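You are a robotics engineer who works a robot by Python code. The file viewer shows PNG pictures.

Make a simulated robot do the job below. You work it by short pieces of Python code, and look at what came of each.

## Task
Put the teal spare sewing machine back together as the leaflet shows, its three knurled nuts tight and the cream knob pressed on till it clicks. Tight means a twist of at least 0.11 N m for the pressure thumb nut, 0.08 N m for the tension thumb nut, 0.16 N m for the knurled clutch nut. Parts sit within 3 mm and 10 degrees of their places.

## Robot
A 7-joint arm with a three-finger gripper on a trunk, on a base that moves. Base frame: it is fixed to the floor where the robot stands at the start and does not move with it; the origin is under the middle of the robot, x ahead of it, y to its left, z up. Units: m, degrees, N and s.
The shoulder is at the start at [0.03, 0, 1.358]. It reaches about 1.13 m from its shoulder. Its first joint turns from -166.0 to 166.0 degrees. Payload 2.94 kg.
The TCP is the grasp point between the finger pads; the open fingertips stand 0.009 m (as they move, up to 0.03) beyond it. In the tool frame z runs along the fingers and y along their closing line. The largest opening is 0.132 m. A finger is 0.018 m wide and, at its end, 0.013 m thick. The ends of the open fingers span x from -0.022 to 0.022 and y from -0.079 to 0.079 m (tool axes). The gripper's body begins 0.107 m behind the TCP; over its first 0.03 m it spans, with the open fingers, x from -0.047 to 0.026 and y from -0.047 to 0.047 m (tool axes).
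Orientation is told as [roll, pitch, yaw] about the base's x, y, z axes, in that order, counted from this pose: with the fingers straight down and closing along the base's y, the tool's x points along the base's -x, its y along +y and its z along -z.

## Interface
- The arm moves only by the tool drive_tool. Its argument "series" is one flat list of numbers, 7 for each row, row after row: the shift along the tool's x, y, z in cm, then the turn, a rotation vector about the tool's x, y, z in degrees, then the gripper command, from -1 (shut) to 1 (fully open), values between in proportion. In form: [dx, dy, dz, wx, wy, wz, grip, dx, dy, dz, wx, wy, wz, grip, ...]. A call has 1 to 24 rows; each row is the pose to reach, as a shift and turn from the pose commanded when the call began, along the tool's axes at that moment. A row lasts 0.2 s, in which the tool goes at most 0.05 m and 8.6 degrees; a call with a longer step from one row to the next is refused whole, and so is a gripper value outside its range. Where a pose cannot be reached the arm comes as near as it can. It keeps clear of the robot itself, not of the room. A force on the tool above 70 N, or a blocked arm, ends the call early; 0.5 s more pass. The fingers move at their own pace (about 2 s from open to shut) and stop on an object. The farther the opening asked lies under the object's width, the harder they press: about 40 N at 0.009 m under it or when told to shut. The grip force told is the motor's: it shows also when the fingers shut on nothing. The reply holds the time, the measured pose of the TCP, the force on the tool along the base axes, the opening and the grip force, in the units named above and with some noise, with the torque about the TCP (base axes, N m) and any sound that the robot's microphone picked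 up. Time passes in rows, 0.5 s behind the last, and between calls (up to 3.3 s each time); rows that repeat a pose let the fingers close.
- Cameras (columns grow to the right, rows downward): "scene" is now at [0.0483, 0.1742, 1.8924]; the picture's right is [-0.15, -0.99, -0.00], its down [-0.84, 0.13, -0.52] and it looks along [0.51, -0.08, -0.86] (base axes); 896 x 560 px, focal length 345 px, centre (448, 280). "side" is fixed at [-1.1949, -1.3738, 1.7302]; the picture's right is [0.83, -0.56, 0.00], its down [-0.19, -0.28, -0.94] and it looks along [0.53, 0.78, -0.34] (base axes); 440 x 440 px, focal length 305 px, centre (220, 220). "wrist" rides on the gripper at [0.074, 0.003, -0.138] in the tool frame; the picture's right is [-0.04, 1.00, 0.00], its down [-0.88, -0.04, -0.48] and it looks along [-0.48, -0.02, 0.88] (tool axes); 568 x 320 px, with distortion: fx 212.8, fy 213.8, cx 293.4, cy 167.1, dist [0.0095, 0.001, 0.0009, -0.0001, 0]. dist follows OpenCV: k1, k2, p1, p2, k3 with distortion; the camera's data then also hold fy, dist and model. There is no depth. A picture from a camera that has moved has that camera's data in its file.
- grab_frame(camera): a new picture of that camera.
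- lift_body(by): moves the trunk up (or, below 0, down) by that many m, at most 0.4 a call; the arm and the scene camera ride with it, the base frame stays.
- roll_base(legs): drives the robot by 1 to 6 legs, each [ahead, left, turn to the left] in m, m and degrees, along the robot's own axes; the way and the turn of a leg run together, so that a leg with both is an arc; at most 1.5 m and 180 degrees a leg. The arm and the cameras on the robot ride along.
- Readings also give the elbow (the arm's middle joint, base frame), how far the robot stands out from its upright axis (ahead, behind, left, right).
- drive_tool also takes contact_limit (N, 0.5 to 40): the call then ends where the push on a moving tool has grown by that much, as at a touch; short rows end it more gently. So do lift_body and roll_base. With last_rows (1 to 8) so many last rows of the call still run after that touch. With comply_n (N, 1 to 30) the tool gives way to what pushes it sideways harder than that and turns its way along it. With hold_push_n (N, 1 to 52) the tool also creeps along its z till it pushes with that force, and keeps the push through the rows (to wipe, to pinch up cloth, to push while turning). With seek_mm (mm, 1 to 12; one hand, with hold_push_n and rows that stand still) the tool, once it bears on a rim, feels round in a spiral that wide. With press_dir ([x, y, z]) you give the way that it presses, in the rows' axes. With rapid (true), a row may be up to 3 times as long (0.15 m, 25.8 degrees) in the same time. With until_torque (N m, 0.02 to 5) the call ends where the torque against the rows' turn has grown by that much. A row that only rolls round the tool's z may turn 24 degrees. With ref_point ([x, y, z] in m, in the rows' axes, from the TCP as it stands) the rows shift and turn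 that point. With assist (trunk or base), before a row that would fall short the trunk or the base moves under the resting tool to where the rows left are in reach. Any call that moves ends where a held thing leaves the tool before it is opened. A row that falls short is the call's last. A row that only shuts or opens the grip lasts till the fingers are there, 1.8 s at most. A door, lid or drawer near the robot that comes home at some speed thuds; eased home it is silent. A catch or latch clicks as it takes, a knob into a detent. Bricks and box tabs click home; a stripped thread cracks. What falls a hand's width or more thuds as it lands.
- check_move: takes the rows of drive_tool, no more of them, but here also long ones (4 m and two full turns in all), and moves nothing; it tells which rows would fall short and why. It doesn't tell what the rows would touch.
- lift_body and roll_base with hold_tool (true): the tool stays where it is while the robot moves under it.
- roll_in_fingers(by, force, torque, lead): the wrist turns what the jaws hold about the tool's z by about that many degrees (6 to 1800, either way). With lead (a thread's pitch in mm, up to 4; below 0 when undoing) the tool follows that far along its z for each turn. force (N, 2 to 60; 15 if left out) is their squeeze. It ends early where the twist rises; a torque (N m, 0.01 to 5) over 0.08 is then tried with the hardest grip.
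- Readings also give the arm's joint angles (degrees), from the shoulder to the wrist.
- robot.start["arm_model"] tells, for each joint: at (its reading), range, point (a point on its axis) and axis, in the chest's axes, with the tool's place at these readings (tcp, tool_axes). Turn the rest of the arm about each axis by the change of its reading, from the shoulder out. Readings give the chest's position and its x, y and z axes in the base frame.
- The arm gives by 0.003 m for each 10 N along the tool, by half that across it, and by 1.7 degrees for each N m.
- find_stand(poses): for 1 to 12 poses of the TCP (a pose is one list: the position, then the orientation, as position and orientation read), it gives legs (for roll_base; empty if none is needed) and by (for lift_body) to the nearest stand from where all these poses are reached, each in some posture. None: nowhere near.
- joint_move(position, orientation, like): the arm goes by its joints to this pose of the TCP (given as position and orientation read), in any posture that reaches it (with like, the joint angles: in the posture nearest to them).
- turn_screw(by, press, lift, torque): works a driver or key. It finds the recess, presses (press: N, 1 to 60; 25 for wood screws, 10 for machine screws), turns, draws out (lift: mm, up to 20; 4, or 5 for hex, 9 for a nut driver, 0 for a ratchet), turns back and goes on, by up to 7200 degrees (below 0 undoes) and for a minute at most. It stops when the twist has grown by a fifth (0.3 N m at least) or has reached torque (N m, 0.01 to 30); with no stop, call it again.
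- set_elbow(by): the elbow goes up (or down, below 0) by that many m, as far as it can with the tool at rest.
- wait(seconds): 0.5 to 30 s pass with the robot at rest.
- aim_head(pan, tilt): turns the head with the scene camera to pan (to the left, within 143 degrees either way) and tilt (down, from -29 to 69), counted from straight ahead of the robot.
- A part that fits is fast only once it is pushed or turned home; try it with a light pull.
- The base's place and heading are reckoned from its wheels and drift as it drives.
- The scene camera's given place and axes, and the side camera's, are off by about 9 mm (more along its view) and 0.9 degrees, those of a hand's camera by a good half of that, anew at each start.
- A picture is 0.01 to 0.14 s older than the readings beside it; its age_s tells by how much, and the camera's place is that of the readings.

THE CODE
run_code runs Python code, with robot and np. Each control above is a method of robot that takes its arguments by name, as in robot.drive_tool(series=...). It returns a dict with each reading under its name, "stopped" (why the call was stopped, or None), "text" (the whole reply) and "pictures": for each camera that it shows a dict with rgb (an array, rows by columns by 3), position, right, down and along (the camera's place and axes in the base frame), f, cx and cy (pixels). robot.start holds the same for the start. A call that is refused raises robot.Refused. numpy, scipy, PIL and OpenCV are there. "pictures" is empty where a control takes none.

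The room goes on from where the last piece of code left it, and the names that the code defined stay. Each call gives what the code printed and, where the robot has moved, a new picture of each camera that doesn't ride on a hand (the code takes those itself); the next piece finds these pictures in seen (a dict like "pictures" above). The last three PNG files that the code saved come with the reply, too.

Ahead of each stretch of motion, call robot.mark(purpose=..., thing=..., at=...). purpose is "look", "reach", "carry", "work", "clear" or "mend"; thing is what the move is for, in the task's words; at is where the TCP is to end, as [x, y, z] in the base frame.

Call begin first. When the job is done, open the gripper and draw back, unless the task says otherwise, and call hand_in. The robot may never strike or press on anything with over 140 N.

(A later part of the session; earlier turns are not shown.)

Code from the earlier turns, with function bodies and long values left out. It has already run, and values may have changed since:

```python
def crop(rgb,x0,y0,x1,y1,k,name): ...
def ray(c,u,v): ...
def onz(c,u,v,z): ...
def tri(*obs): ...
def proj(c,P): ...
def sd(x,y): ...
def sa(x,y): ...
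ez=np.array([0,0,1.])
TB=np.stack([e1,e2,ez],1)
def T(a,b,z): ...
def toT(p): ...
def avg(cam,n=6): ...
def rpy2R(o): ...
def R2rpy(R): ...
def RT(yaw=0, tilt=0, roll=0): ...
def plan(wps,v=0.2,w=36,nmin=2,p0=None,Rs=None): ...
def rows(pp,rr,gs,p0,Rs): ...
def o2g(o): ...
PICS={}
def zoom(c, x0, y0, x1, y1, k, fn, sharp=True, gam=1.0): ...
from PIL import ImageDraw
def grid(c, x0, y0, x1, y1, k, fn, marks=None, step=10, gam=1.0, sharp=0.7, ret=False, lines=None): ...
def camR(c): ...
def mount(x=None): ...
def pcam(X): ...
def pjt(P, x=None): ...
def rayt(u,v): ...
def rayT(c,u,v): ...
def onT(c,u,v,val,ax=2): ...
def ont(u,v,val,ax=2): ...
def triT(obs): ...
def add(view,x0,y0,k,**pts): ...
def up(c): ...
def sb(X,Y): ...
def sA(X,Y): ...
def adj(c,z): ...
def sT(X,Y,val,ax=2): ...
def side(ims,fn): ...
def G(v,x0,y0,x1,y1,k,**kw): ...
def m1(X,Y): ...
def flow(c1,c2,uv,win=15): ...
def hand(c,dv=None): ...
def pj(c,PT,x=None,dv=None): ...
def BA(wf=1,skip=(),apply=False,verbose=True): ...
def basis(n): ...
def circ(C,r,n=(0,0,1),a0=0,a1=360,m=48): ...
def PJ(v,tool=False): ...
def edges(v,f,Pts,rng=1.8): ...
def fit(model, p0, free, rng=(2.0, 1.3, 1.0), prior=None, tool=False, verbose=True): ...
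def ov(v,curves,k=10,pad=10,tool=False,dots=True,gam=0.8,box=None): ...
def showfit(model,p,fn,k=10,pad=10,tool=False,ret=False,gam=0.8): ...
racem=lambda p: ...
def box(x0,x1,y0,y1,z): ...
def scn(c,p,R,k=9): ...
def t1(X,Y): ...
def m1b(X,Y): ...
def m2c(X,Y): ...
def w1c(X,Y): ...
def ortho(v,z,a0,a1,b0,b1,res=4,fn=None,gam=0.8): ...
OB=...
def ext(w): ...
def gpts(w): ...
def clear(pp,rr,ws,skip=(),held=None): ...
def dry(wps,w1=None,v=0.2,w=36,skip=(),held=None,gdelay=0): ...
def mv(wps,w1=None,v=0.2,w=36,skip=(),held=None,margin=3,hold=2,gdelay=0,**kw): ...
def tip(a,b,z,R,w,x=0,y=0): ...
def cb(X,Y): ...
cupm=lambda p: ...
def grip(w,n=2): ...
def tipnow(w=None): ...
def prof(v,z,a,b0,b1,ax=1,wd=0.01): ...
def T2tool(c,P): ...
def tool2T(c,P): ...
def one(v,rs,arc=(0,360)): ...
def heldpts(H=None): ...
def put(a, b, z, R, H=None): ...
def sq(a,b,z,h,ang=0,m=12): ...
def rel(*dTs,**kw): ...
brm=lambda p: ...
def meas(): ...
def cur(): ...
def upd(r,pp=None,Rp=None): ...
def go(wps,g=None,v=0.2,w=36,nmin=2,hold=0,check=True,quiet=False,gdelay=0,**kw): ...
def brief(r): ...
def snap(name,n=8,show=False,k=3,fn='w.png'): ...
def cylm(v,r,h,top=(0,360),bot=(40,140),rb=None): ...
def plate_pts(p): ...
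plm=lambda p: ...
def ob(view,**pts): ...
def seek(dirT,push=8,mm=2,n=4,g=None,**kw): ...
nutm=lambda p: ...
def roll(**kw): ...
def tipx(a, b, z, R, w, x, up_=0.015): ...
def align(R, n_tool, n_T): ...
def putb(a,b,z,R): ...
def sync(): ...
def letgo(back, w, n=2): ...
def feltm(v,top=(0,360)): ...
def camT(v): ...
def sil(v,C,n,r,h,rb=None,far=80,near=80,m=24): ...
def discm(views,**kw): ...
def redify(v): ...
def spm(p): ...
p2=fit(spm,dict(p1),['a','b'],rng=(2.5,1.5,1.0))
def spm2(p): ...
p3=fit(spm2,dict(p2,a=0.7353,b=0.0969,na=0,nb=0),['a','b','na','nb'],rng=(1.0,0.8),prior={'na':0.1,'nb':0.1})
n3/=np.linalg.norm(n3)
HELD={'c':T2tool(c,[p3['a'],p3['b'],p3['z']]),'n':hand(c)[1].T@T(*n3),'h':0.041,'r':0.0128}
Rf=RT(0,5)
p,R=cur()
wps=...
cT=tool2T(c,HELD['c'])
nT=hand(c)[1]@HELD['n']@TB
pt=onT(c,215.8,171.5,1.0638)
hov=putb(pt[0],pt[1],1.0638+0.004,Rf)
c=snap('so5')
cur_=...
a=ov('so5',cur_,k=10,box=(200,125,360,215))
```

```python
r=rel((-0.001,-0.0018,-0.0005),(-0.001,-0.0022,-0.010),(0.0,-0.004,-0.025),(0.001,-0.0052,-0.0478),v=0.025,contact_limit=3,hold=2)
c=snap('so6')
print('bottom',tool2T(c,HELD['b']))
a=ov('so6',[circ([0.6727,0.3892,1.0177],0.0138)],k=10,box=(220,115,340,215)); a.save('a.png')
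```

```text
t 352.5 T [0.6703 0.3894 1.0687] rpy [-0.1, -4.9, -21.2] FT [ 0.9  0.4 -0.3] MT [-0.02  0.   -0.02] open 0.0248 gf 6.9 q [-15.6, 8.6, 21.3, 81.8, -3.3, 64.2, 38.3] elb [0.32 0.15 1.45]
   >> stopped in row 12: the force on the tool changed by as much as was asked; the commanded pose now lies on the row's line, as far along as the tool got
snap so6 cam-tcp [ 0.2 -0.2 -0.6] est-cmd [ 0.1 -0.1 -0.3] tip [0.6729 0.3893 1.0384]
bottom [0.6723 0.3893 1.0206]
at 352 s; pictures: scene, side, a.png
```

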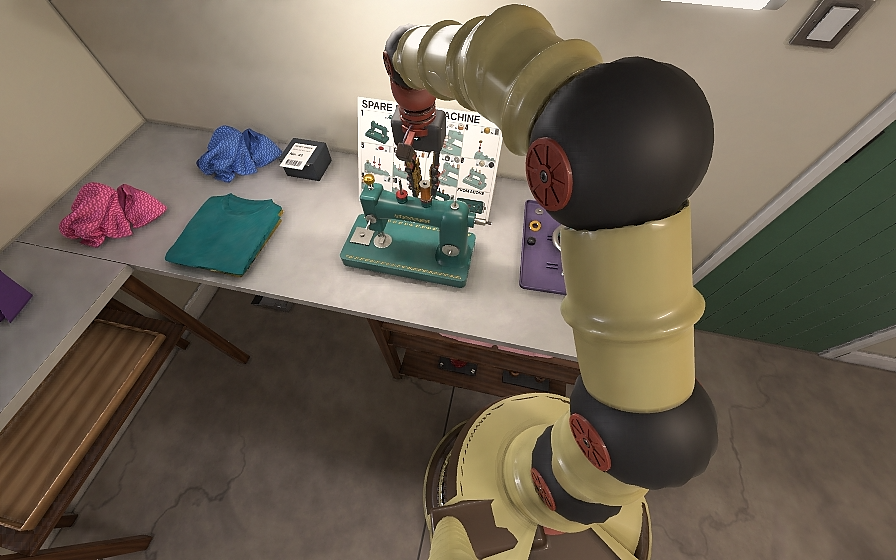

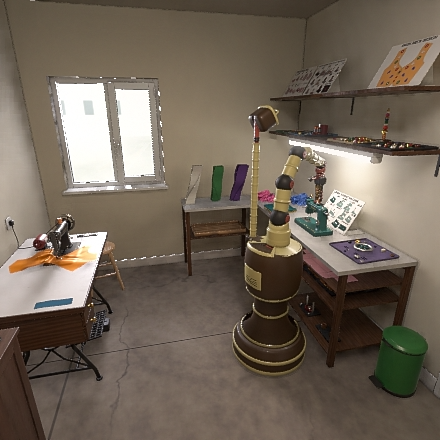

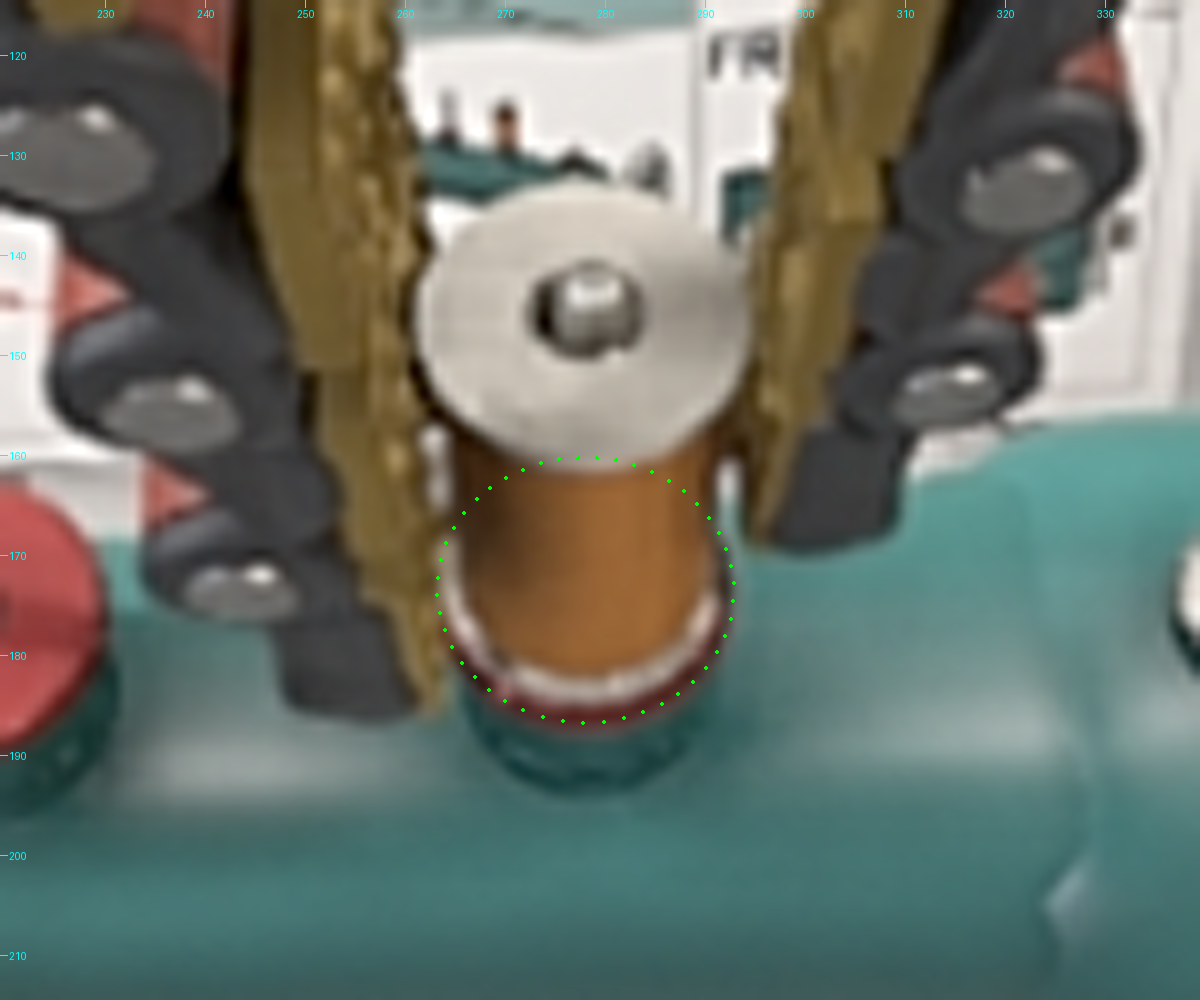

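```python
def views_of(P,n=6):
    P=np.asarray(P,float); best=[]
    for v,c in PICS.items():
        try:
            uv=pj(c,P[None])[0]; d=np.linalg.norm(camT(v)-P)
            if 20<uv[0]<548 and 20<uv[1]<300 and (camT(v)-P)@(np.asarray(c['along'])@TB)<0: best.append((round(float(d),3),v,uv.round().tolist()))
        except Exception as e: pass
    best.sort(key=lambda t:t[0]); return best[:n]
print(views_of([0.9377,-0.1512,0.7918],10))
side([ortho('fe5',0.795,0.90,0.98,-0.215,-0.11,res=7),ortho('fe7',0.795,0.90,0.98,-0.215,-0.11,res=7)],'a.png')
```

```text
[(0.203, 'fe6', [287.0, 107.0]), (0.203, 'fe7', [289.0, 107.0]), (0.204, 'pl2', [139.0, 172.0]), (0.226, 'fe5', [288.0, 122.0]), (0.231, 'pl1', [161.0, 188.0]), (0.234, 'n2', [519.0, 226.0]), (0.255, 'n1', [476.0, 231.0]), (0.258, 'pin9', [435.0, 160.0]), (0.261, 'bob2', [227.0, 77.0]), (0.275, 'fe2', [68.0, 118.0])]
at 352 s; pictures: a.png
```

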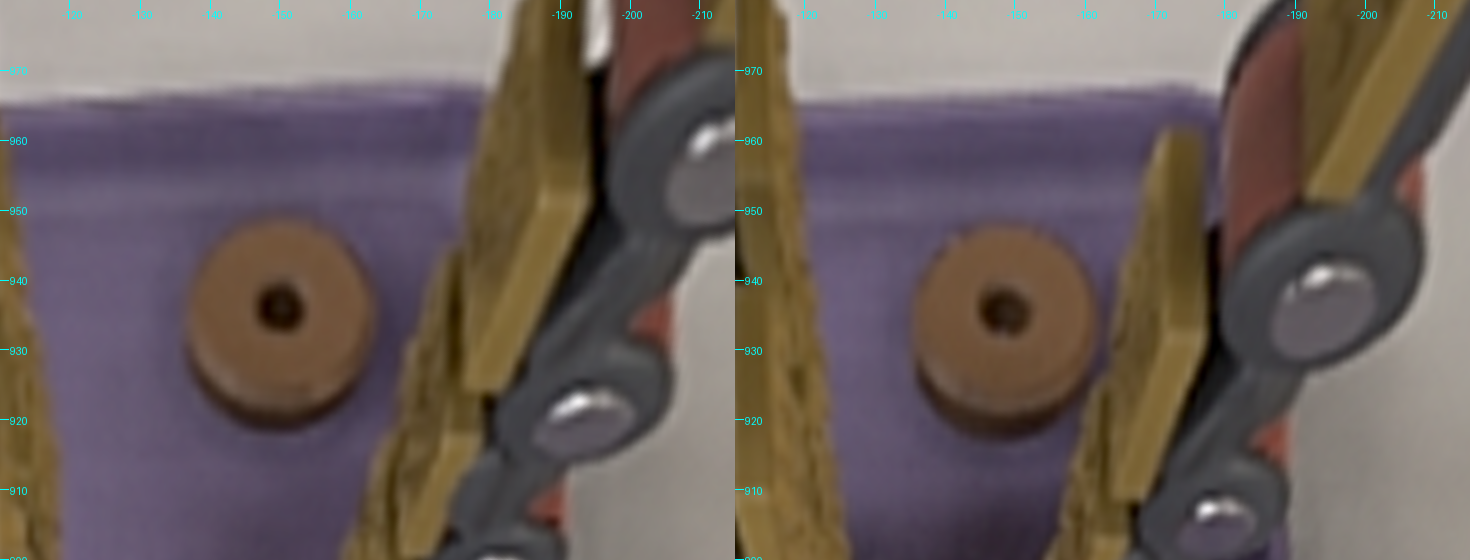

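```python
vs=['fe5','fe6','pl1','pl2','n1','pin9']
for v in vs: redify(v)
pr=fit(discm(vs,far=80,near=60),dict(a=0.9377,b=-0.150,z=0.7918,na=0,nb=0,ro=0.0132,h=0.006),['a','b','z','ro','h'],rng=(2,1.3,1.0))
ims=showfit(discm(vs,far=80,near=60),pr,None,k=6,ret=True,pad=8); print([i.size for i in ims]); side(ims,'a.png')
side([ortho('pl1',0.795,0.90,0.98,-0.215,-0.11,res=6),ortho('n1',0.795,0.90,0.98,-0.215,-0.11,res=6),ortho('pin9',0.795,0.90,0.98,-0.215,-0.11,res=6)],'b.png')
```

```text
{'a': 0.9391, 'b': -0.1504, 'z': 0.7899, 'na': 0.0, 'nb': 0.0, 'ro': 0.0135, 'h': 0.0063} rms px 0.35
[(246, 240), (264, 258), (288, 270), (330, 294), (348, 300), (300, 258)]
at 352 s; pictures: a.png, b.png
```

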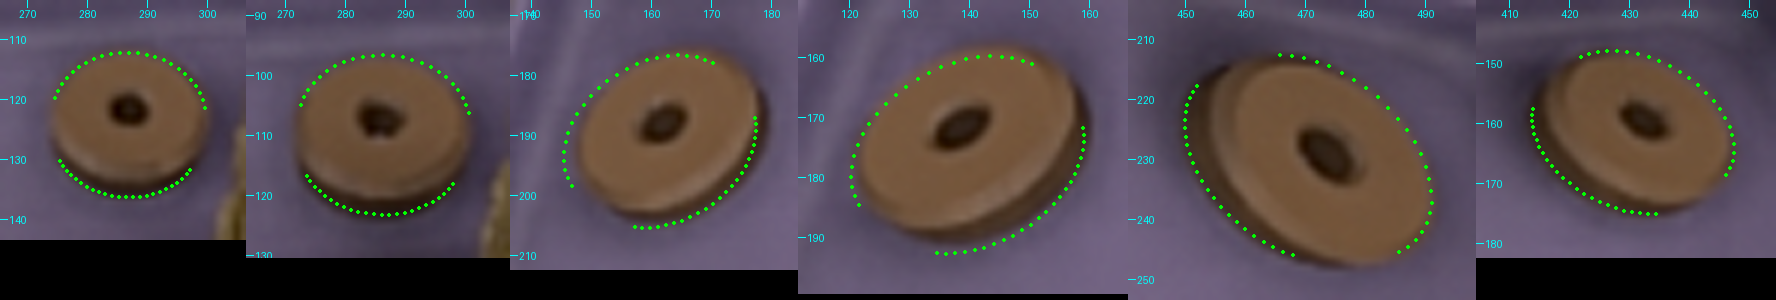

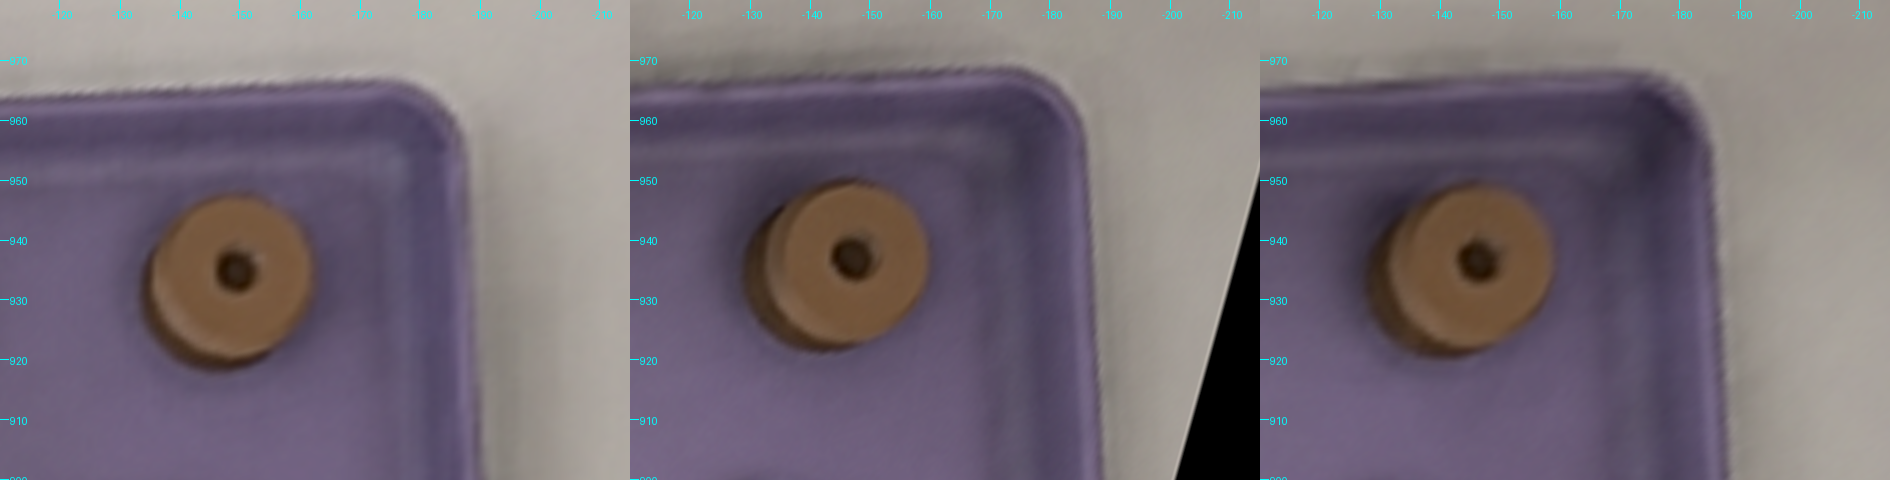

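```python
robot.mark(purpose='clear',thing='orange spool',at=[float(x) for x in cur()[0]])
letgo((0,0,0.0),0.038,n=2)
OB['spool']=(0.659,0.687,0.375,0.404,1.0,1.062)
Rr=RT(10,0)
gp=tip(0.9370,-0.1487,0.7848,Rr,0.034)
hov=gp+T(0,0,0.022)
robot.mark(purpose='reach',thing='brown ring',at=[float(x) for x in gp])
p,R=cur()
wps=[(p+T(-0.012,0,0.016),R),(T(0.628,0.385,1.103),R),(T(0.61,0.30,1.09),R),(T(0.64,0.15,1.02),RT(3,3)),(T(0.82,-0.06,0.93),RT(8,1)),(hov+T(-0.008,0.006,0.02),Rr),(hov,Rr)]
r=mv(wps,w1=0.034,v=0.22,margin=2,gdelay=8)
c=snap('ri1',show=True)
```

```text
t 353.7 T [0.6701 0.3883 1.0689] rpy [-0.2, -4.8, -21.3] FT [ 0.1  0.2 -0. ] MT [ 0.01  0.   -0.01] open 0.0387 gf 0.0 q [-15.5, 8.6, 21.3, 81.7, -3.3, 64.3, 38.2] elb [0.32 0.15 1.45]
clearance mm {'spool': 3.6, 'pin2': 11.6, 'pin1': 13.5, 'cream': 24.5}
t 359.3 T [ 0.9369 -0.1478  0.8351] rpy [0.3, 0.0, -11.3] FT [ 0.2 -0.1 -0. ] MT [0.01 0.01 0.  ] open 0.0345 gf 0.0 q [35.2, 48.2, 17.7, 51.4, 0.3, 62.4, -24.0] elb [ 0.55 -0.05  1.26]
snap ri1 cam-tcp [-0.6  1.2  0.8] est-cmd [-0.4  1.1 -0.4] tip [ 0.9366 -0.1471  0.8057]
at 359 s; pictures: scene, side, w.png
```

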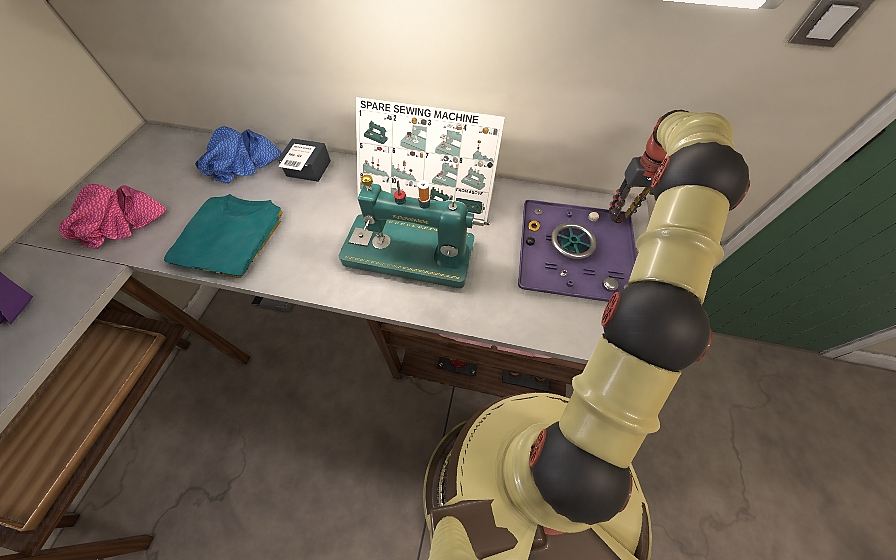

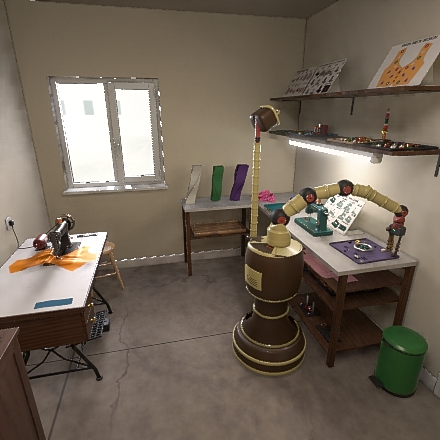

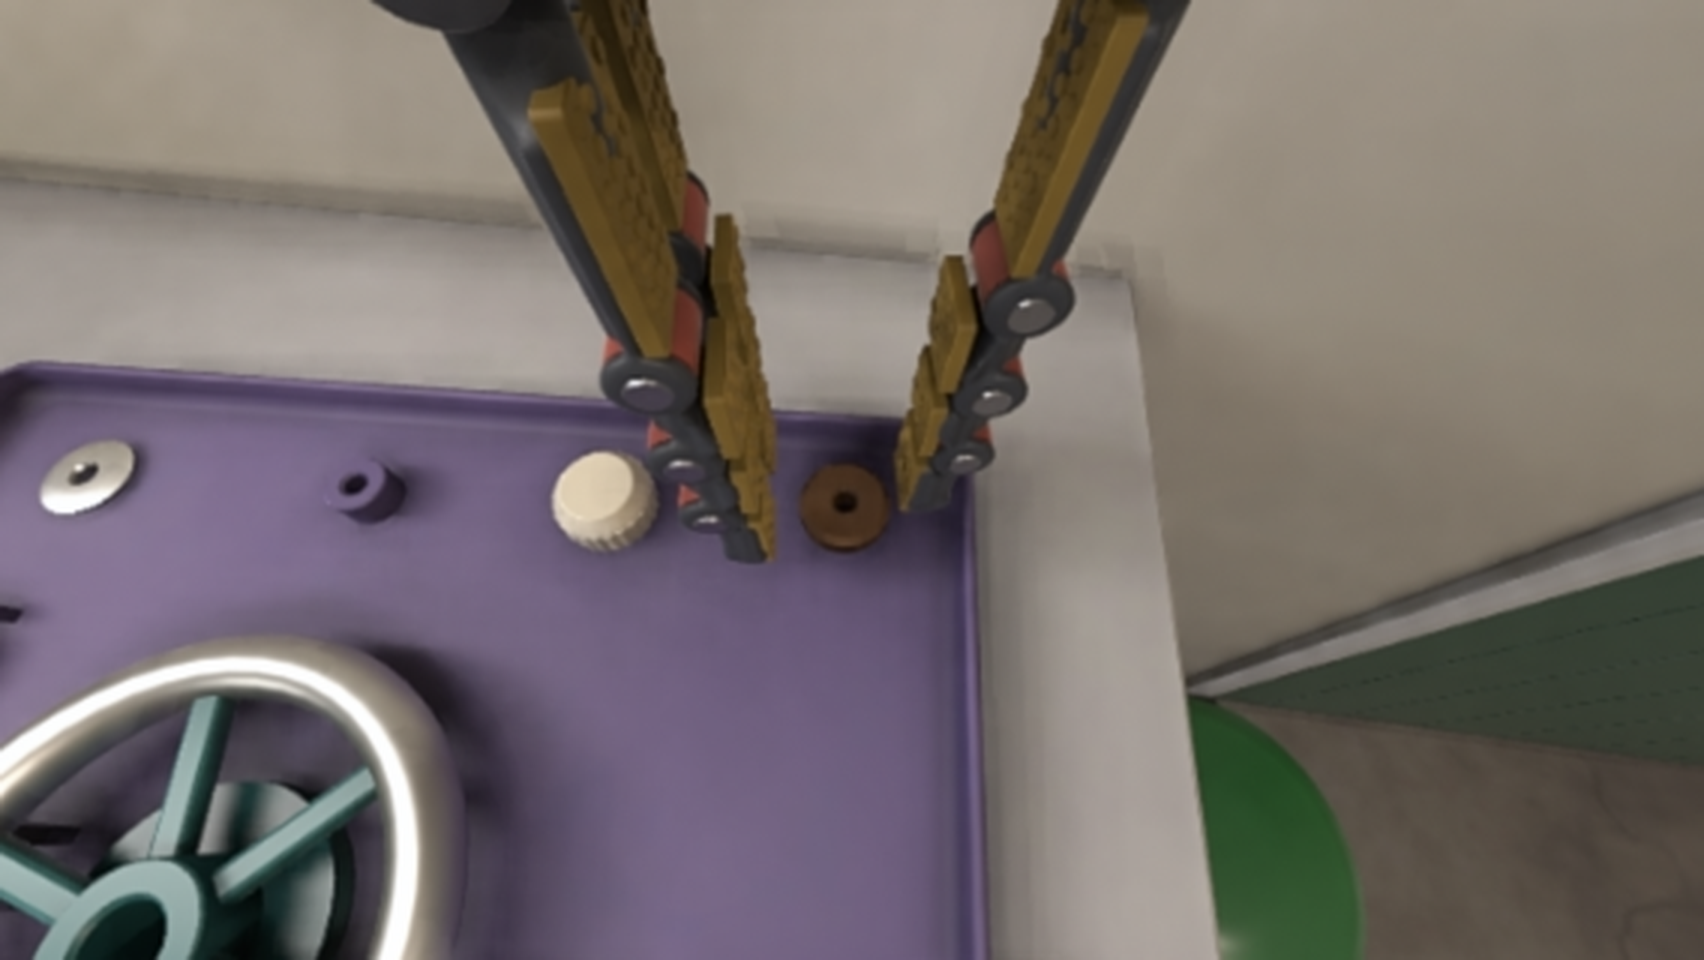

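```python
c=PICS['ri1']; redify('ri1')
p1=fit(discm(['ri1'],far=85,near=60),dict(pr),['a','b'],rng=(2,1.3,1.0))
print(T2tool(c,[p1['a'],p1['b'],p1['z']]))
o=ortho('ri1',0.795,0.90,0.98,-0.20,-0.11,res=8); d=ImageDraw.Draw(o)
def foot(d,P,R,w,a1,b1,res,col='red'):
    for xs,ys in [((0.004,0.022),(w/2,w/2+0.013)),((-0.022,-0.004),(w/2,w/2+0.013)),((-0.009,0.009),(-w/2-0.013,-w/2))]:
        Q=np.array([[xs[0],ys[0],0],[xs[1],ys[0],0],[xs[1],ys[1],0],[xs[0],ys[1],0],[xs[0],ys[0],0]])@R.T@TB+np.r_[P[:2],0]
        d.line([((b1-q[1])*1e3*res,(a1-q[0])*1e3*res) for q in Q],fill=col)
foot(d,np.array([p1['a']-0.0012,p1['b']+0.0015]),Rr,0.0345,0.98,-0.11,8)
Q=circ([p1['a'],p1['b'],0],0.0135); d.line([((-0.11-q[1])*8e3,(0.98-q[0])*8e3) for q in Q],fill='lime')
side([o,showfit(discm(['ri1'],far=85,near=60),p1,None,k=12,ret=True)[0]],'a.png')
```

```text
{'a': 0.9389, 'b': -0.1498, 'z': 0.7899, 'na': 0.0, 'nb': 0.0, 'ro': 0.0135, 'h': 0.0063} rms px 0.19
[-0.0019 -0.0031  0.0456]
at 359 s; pictures: a.png
```

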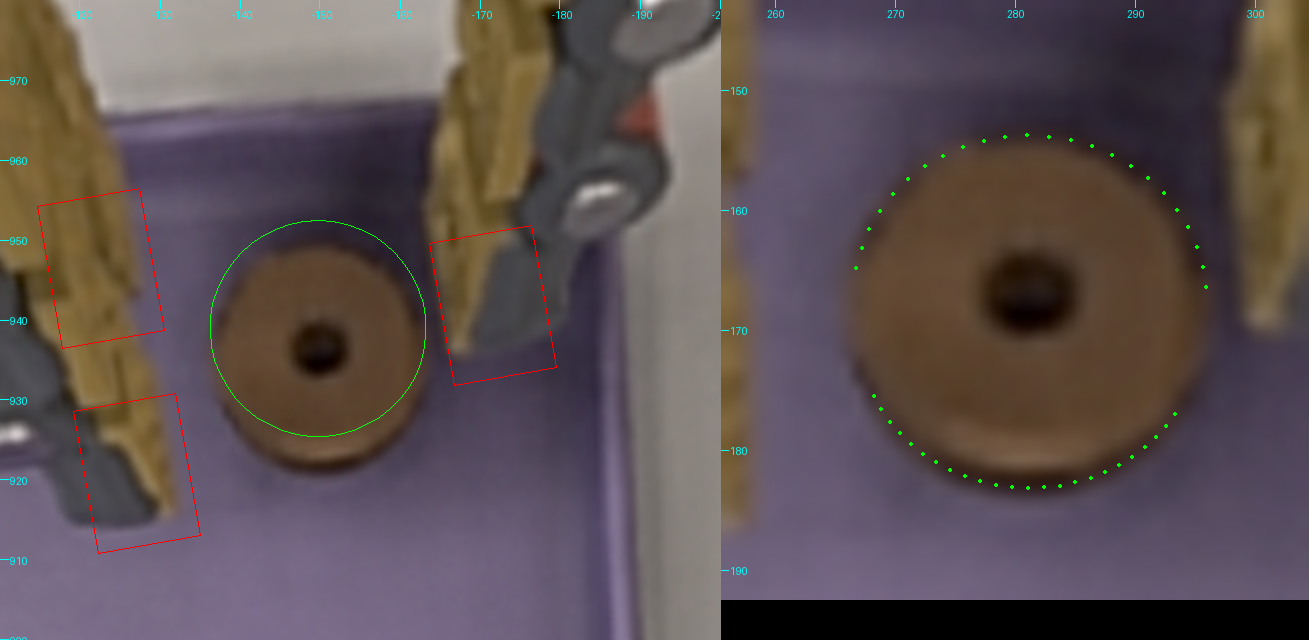

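```python
gp=tip(p1['a']-0.0003,p1['b']+0.0003,0.7850,Rr,0.027)
r=go([(gp+T(0,0,0.011),Rr),(gp,Rr)],v=0.025,hold=2,check=False,contact_limit=3)
c=snap('ri2'); redify('ri2')
p2=fit(discm(['ri2'],far=60,near=60),dict(p1),['a','b'],rng=(2,1.3,1.0))
print(T2tool(c,[p2['a'],p2['b'],p2['z']]))
if not r['stopped']:
    r=grip(0.0235,n=2)
    c=snap('ri3'); redify('ri3')
    p3=fit(discm(['ri3'],far=55,near=55),dict(p2),['a','b'],rng=(2,1.3,1.0))
    print(T2tool(c,[p3['a'],p3['b'],p3['z']]))
    side([showfit(discm(['ri2'],far=60,near=60),p2,None,k=12,ret=True,pad=15)[0],showfit(discm(['ri3'],far=55,near=55),p3,None,k=12,ret=True,pad=15)[0]],'a.png')
```

```text
t 361.1 T [ 0.9376 -0.1508  0.815 ] rpy [0.3, 0.0, -11.3] FT [ 0.2  0.4 -0. ] MT [ 0.02 -0.02 -0.02] open 0.0345 gf 0.1 q [35.3, 49.6, 18.1, 51.0, 0.3, 61.0, -24.1] elb [ 0.56 -0.06  1.25]
snap ri2 cam-tcp [-0.2  1.5  0.4] est-cmd [-0.6  0.1  0.2] tip [ 0.9375 -0.15    0.7854]
{'a': 0.9392, 'b': -0.1501, 'z': 0.7899, 'na': 0.0, 'nb': 0.0, 'ro': 0.0135, 'h': 0.0063} rms px 0.33
[-0.0016 -0.0004  0.0253]
t 362.2 T [ 0.9379 -0.1506  0.8149] rpy [0.4, 0.0, -11.3] FT [-0.1  0.1  0. ] MT [-0.02 -0.03 -0.03] open 0.0267 gf 13.2 q [35.3, 49.7, 18.0, 50.8, 0.3, 61.2, -24.1] elb [ 0.56 -0.06  1.25]
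snap ri3 cam-tcp [-0.2  1.5  0.4] est-cmd [ 0.3  0.2 -0.1] tip [ 0.9377 -0.1497  0.785 ]
{'a': 0.939, 'b': -0.1494, 'z': 0.7899, 'na': 0.0, 'nb': 0.0, 'ro': 0.0135, 'h': 0.0063} rms px 0.32
[-0.0013  0.0002  0.0252]
at 362 s; pictures: scene, side, a.png
```

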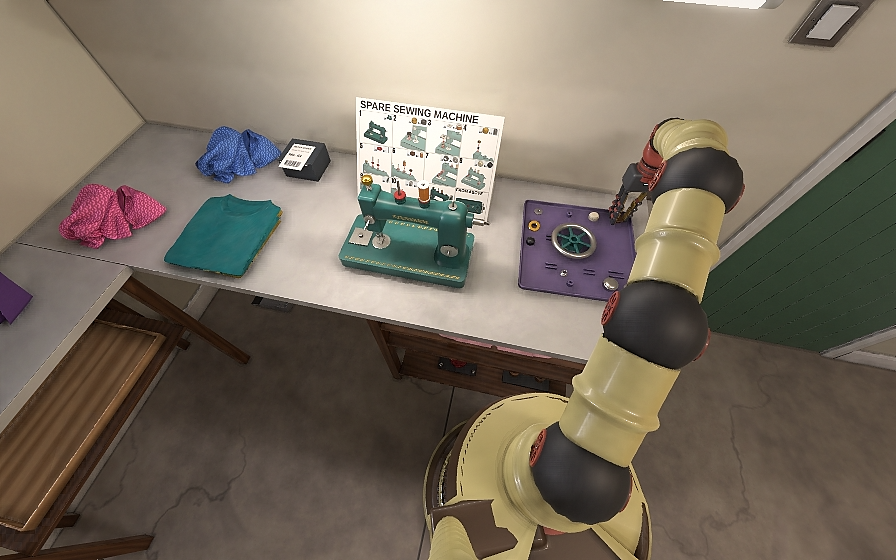

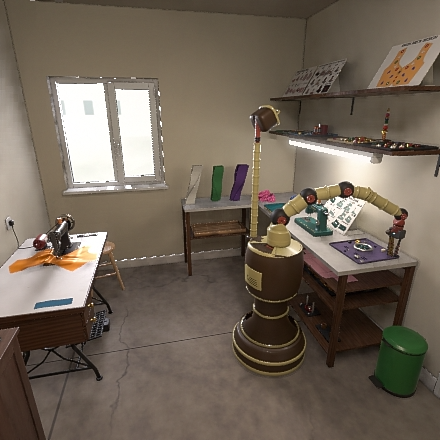

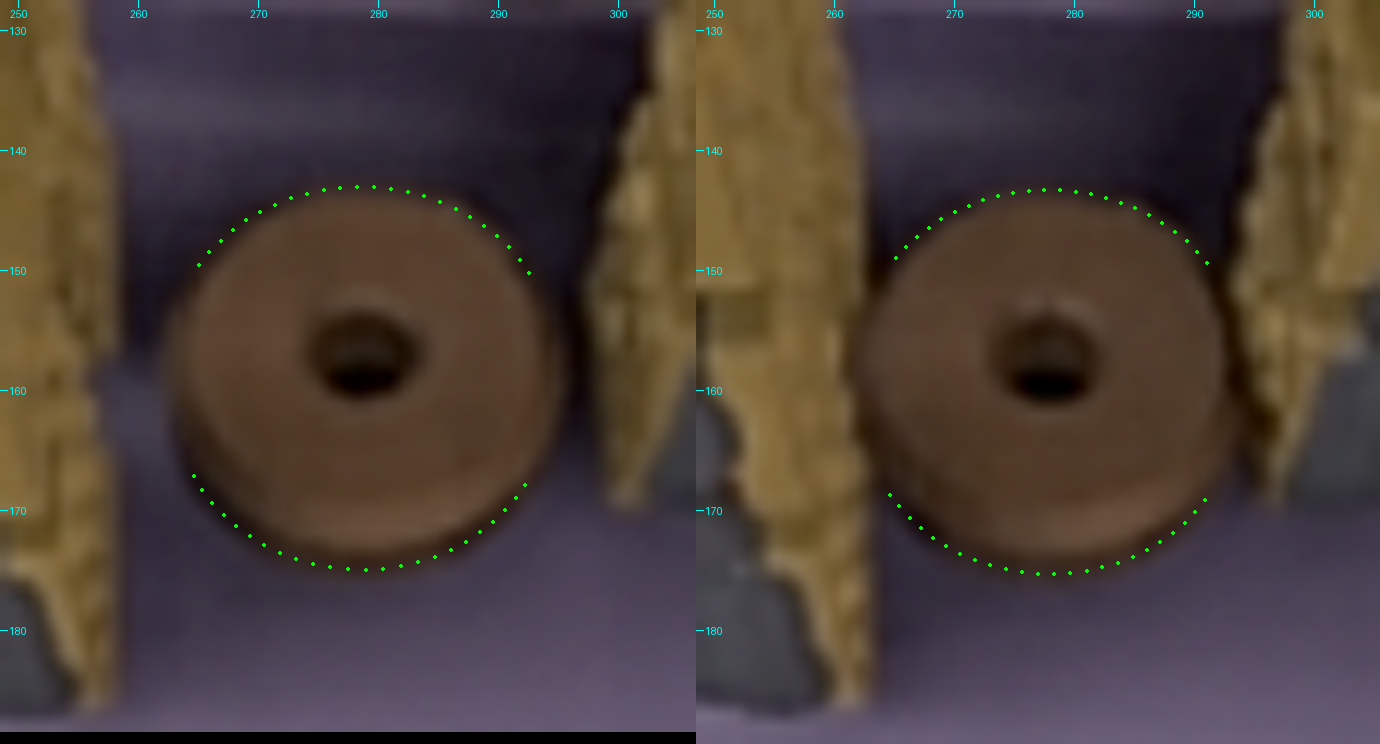

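```python
HELD={'c':T2tool(c,[p3['a'],p3['b'],0.7915]),'n':hand(c)[1].T@ez,'h':0.008,'r':0.0135}
HELD['b']=HELD['c']-HELD['n']*0.008
Rf=RT(0,0)
hov=putb(0.6728,0.3214,1.0259+0.005,Rf)
robot.mark(purpose='carry',thing='brown ring',at=[float(x) for x in hov-T(0,0,0.023)])
p,R=cur()
wps=[(p+T(-0.003,0.002,0.04),R),(T(0.80,0.0,0.95),RT(6,0)),(T(0.68,0.19,1.06),RT(2,0)),(hov+T(-0.004,-0.035,0.012),Rf),(hov+T(0,-0.006,0.003),Rf),(hov,Rf)]
r=mv(wps,held=heldpts(),v=0.22,margin=2,hold=3)
c=snap('ri4')
print('bottom',tool2T(c,HELD['b']))
cur_=[circ([0.6728,0.3214,1.0079],0.0095),circ([0.6728,0.3214,1.0259],0.003,m=12),circ(tool2T(c,HELD['c']),0.0135),circ([0.6723,0.2298,0.9699],0.004,n=(0,1,0),m=12)]
a=ov('ri4',cur_,k=9,box=(200,125,400,215)); a.save('a.png')
side([ov(v,cur_[:2],k=14,pad=8) for v in ['so5','so4','fe8']],'b.png')
```

```text
clearance mm {'winder': 7.0, 'table': 15.0, 'arm': 15.3, 'spool': 18.4, 'pillar': 22.8, 'lamp': 23.1, 'cream': 24.1}
t 367.5 T [0.6742 0.3233 1.0613] rpy [-0.2, 0.2, -21.3] FT [-0.2  0.  -0.2] MT [ 0.01 -0.02  0.  ] open 0.0267 gf 12.4 q [-8.6, 6.7, 22.1, 84.2, 0.0, 67.0, 30.0] elb [0.33 0.12 1.46]
snap ri4 cam-tcp [ 0.4 -0.6  0.7] est-cmd [ 0.2 -0.3  0.4] tip [0.6743 0.3229 1.0316]
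bottom [0.6755 0.323  1.0301]
at 367 s; pictures: scene, side, a.png, b.png
```

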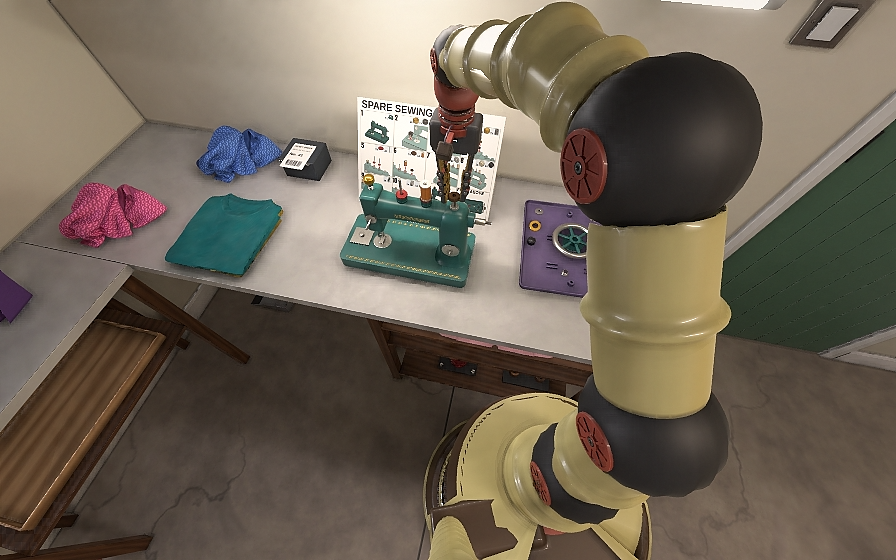

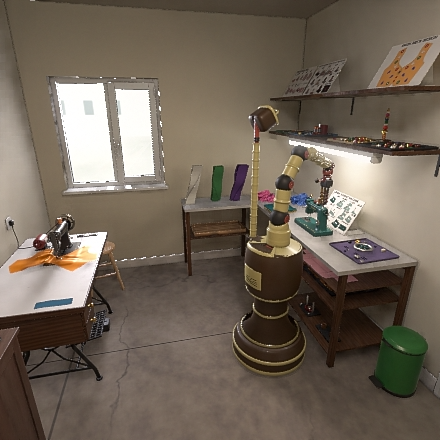

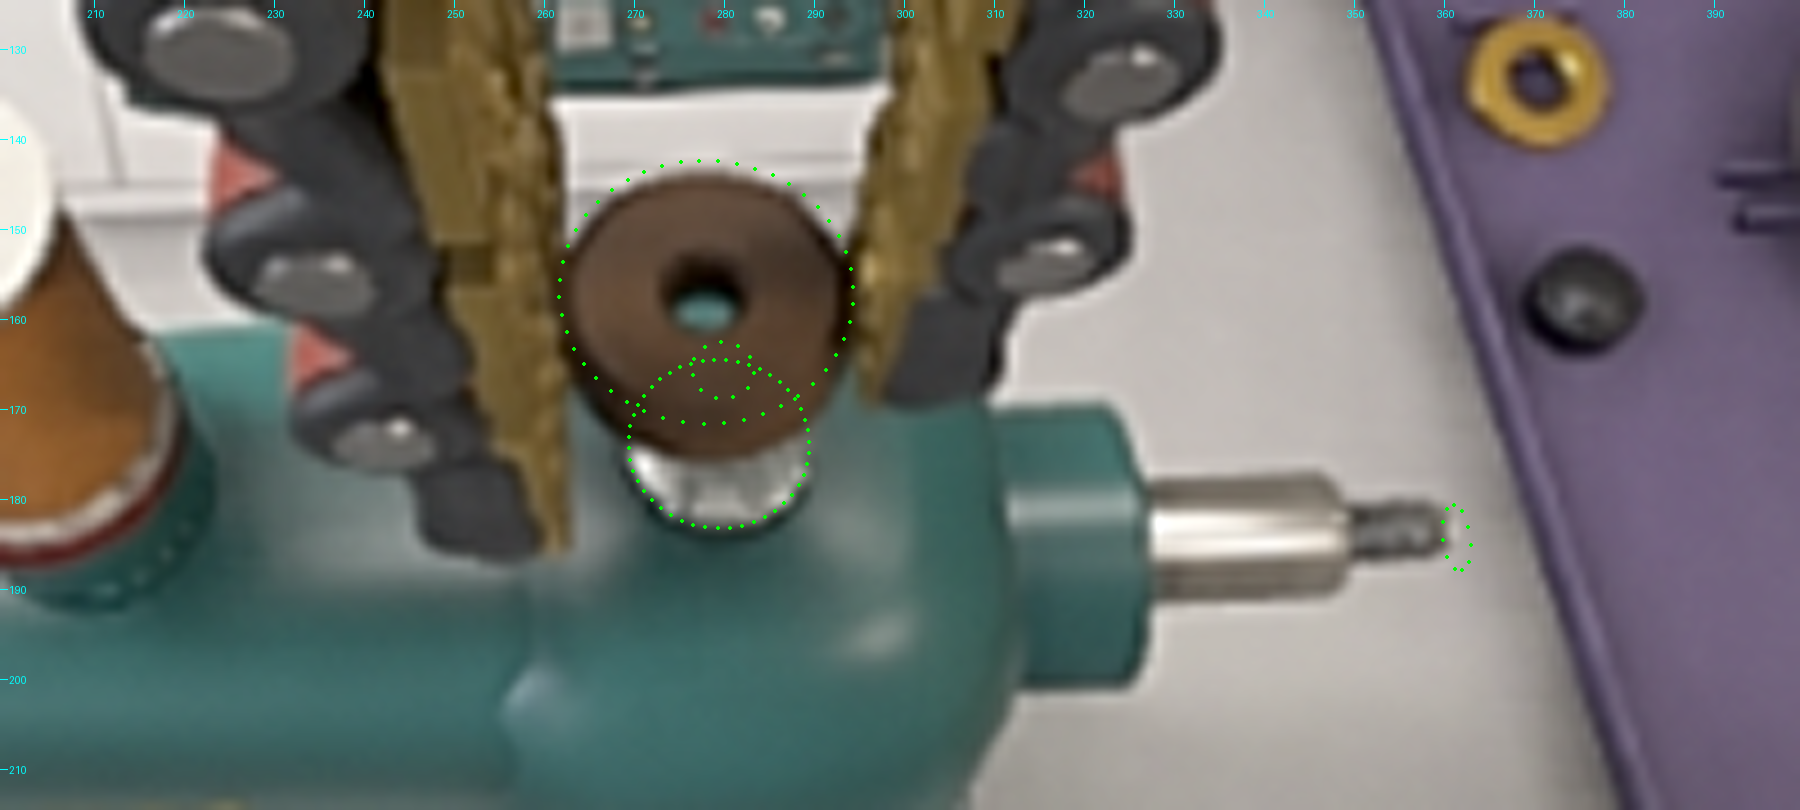

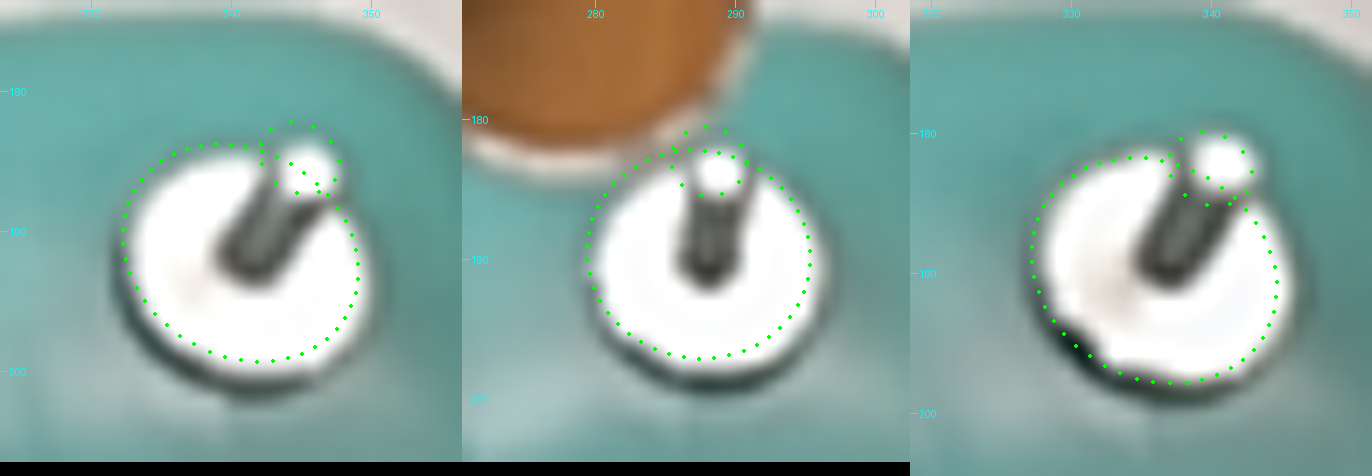

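```python
r=rel((-0.0027,-0.0013,-0.0005),(-0.0027,-0.0013,-0.004),(-0.0027,-0.0013,-0.024),v=0.015,contact_limit=5,hold=2)
c=snap('ri5')
print('bottom',tool2T(c,HELD['b']))
a=ov('ri5',[circ([0.6728,0.3214,1.0259],0.003,m=12)],k=12,box=(235,130,325,200)); a.save('a.png')
```

```text
t 369.1 T [0.6717 0.3214 1.0572] rpy [-0.2, 0.1, -21.3] FT [2.8 0.6 1.1] MT [ 0.02 -0.11 -0.02] open 0.0267 gf 12.7 q [-8.6, 6.2, 22.6, 85.1, -0.1, 66.0, 30.1] elb [0.32 0.12 1.46]
   >> stopped in row 6: the force on the tool changed by as much as was asked; the commanded pose now lies on the row's line, as far along as the tool got
snap ri5 cam-tcp [-0.9 -0.2 -0.5] est-cmd [-0.5 -0.1 -0.2] tip [0.6712 0.3211 1.0269]
bottom [0.6725 0.3213 1.0254]
at 369 s; pictures: scene, side, a.png
```

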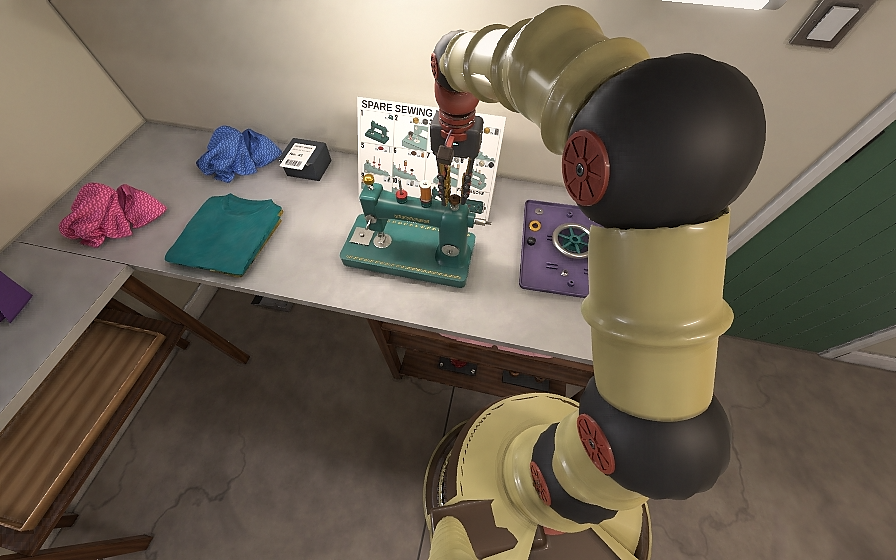

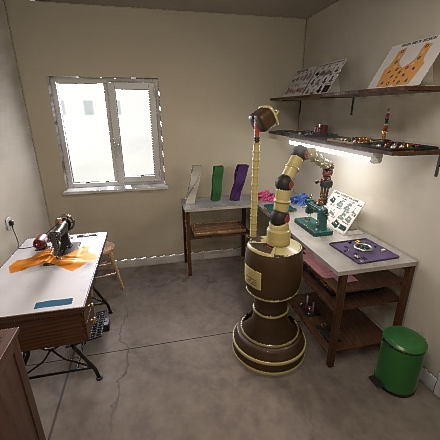

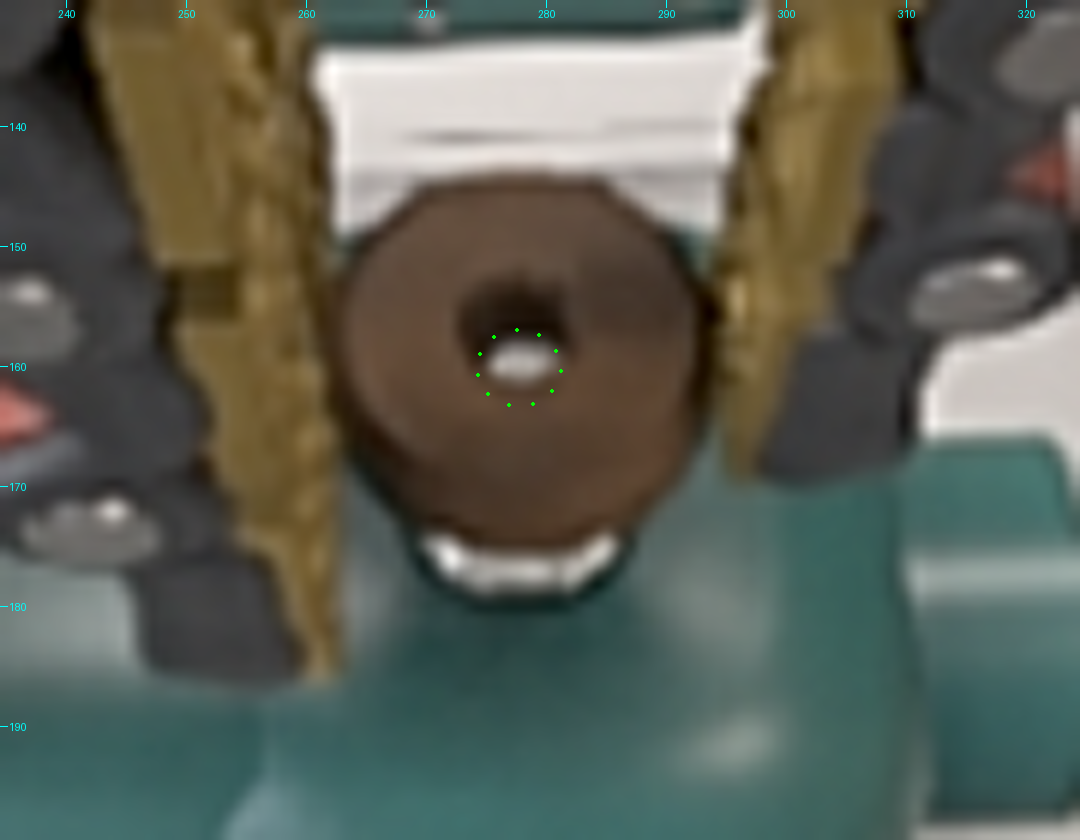

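```python
r=rel((0.0008,0.0004,-0.002),(0.0008,0.0004,-0.020),v=0.015,contact_limit=7,hold=2)
c=snap('ri6')
print('bottom',tool2T(c,HELD['b']))
a=ov('ri6',[circ([0.6728,0.3214,1.0259],0.003,m=12)],k=12,box=(235,130,325,200)); a.save('a.png')
```

```text
t 370.4 T [0.6731 0.3218 1.0554] rpy [-0.2, -0.3, -21.4] FT [ 2.1  0.7 -1.4] MT [ 0.03 -0.1   0.  ] open 0.0267 gf 12.8 q [-8.7, 6.1, 22.7, 85.3, -0.3, 65.5, 30.2] elb [0.33 0.12 1.45]
   >> stopped in row 4: the force on the tool changed by as much as was asked; the commanded pose now lies on the row's line, as far along as the tool got
snap ri6 cam-tcp [-2.6 -0.6 -0.2] est-cmd [-1.3 -0.3 -0.1] tip [0.6719 0.3214 1.0252]
bottom [0.6732 0.3215 1.0237]
at 370 s; pictures: scene, side, a.png
```

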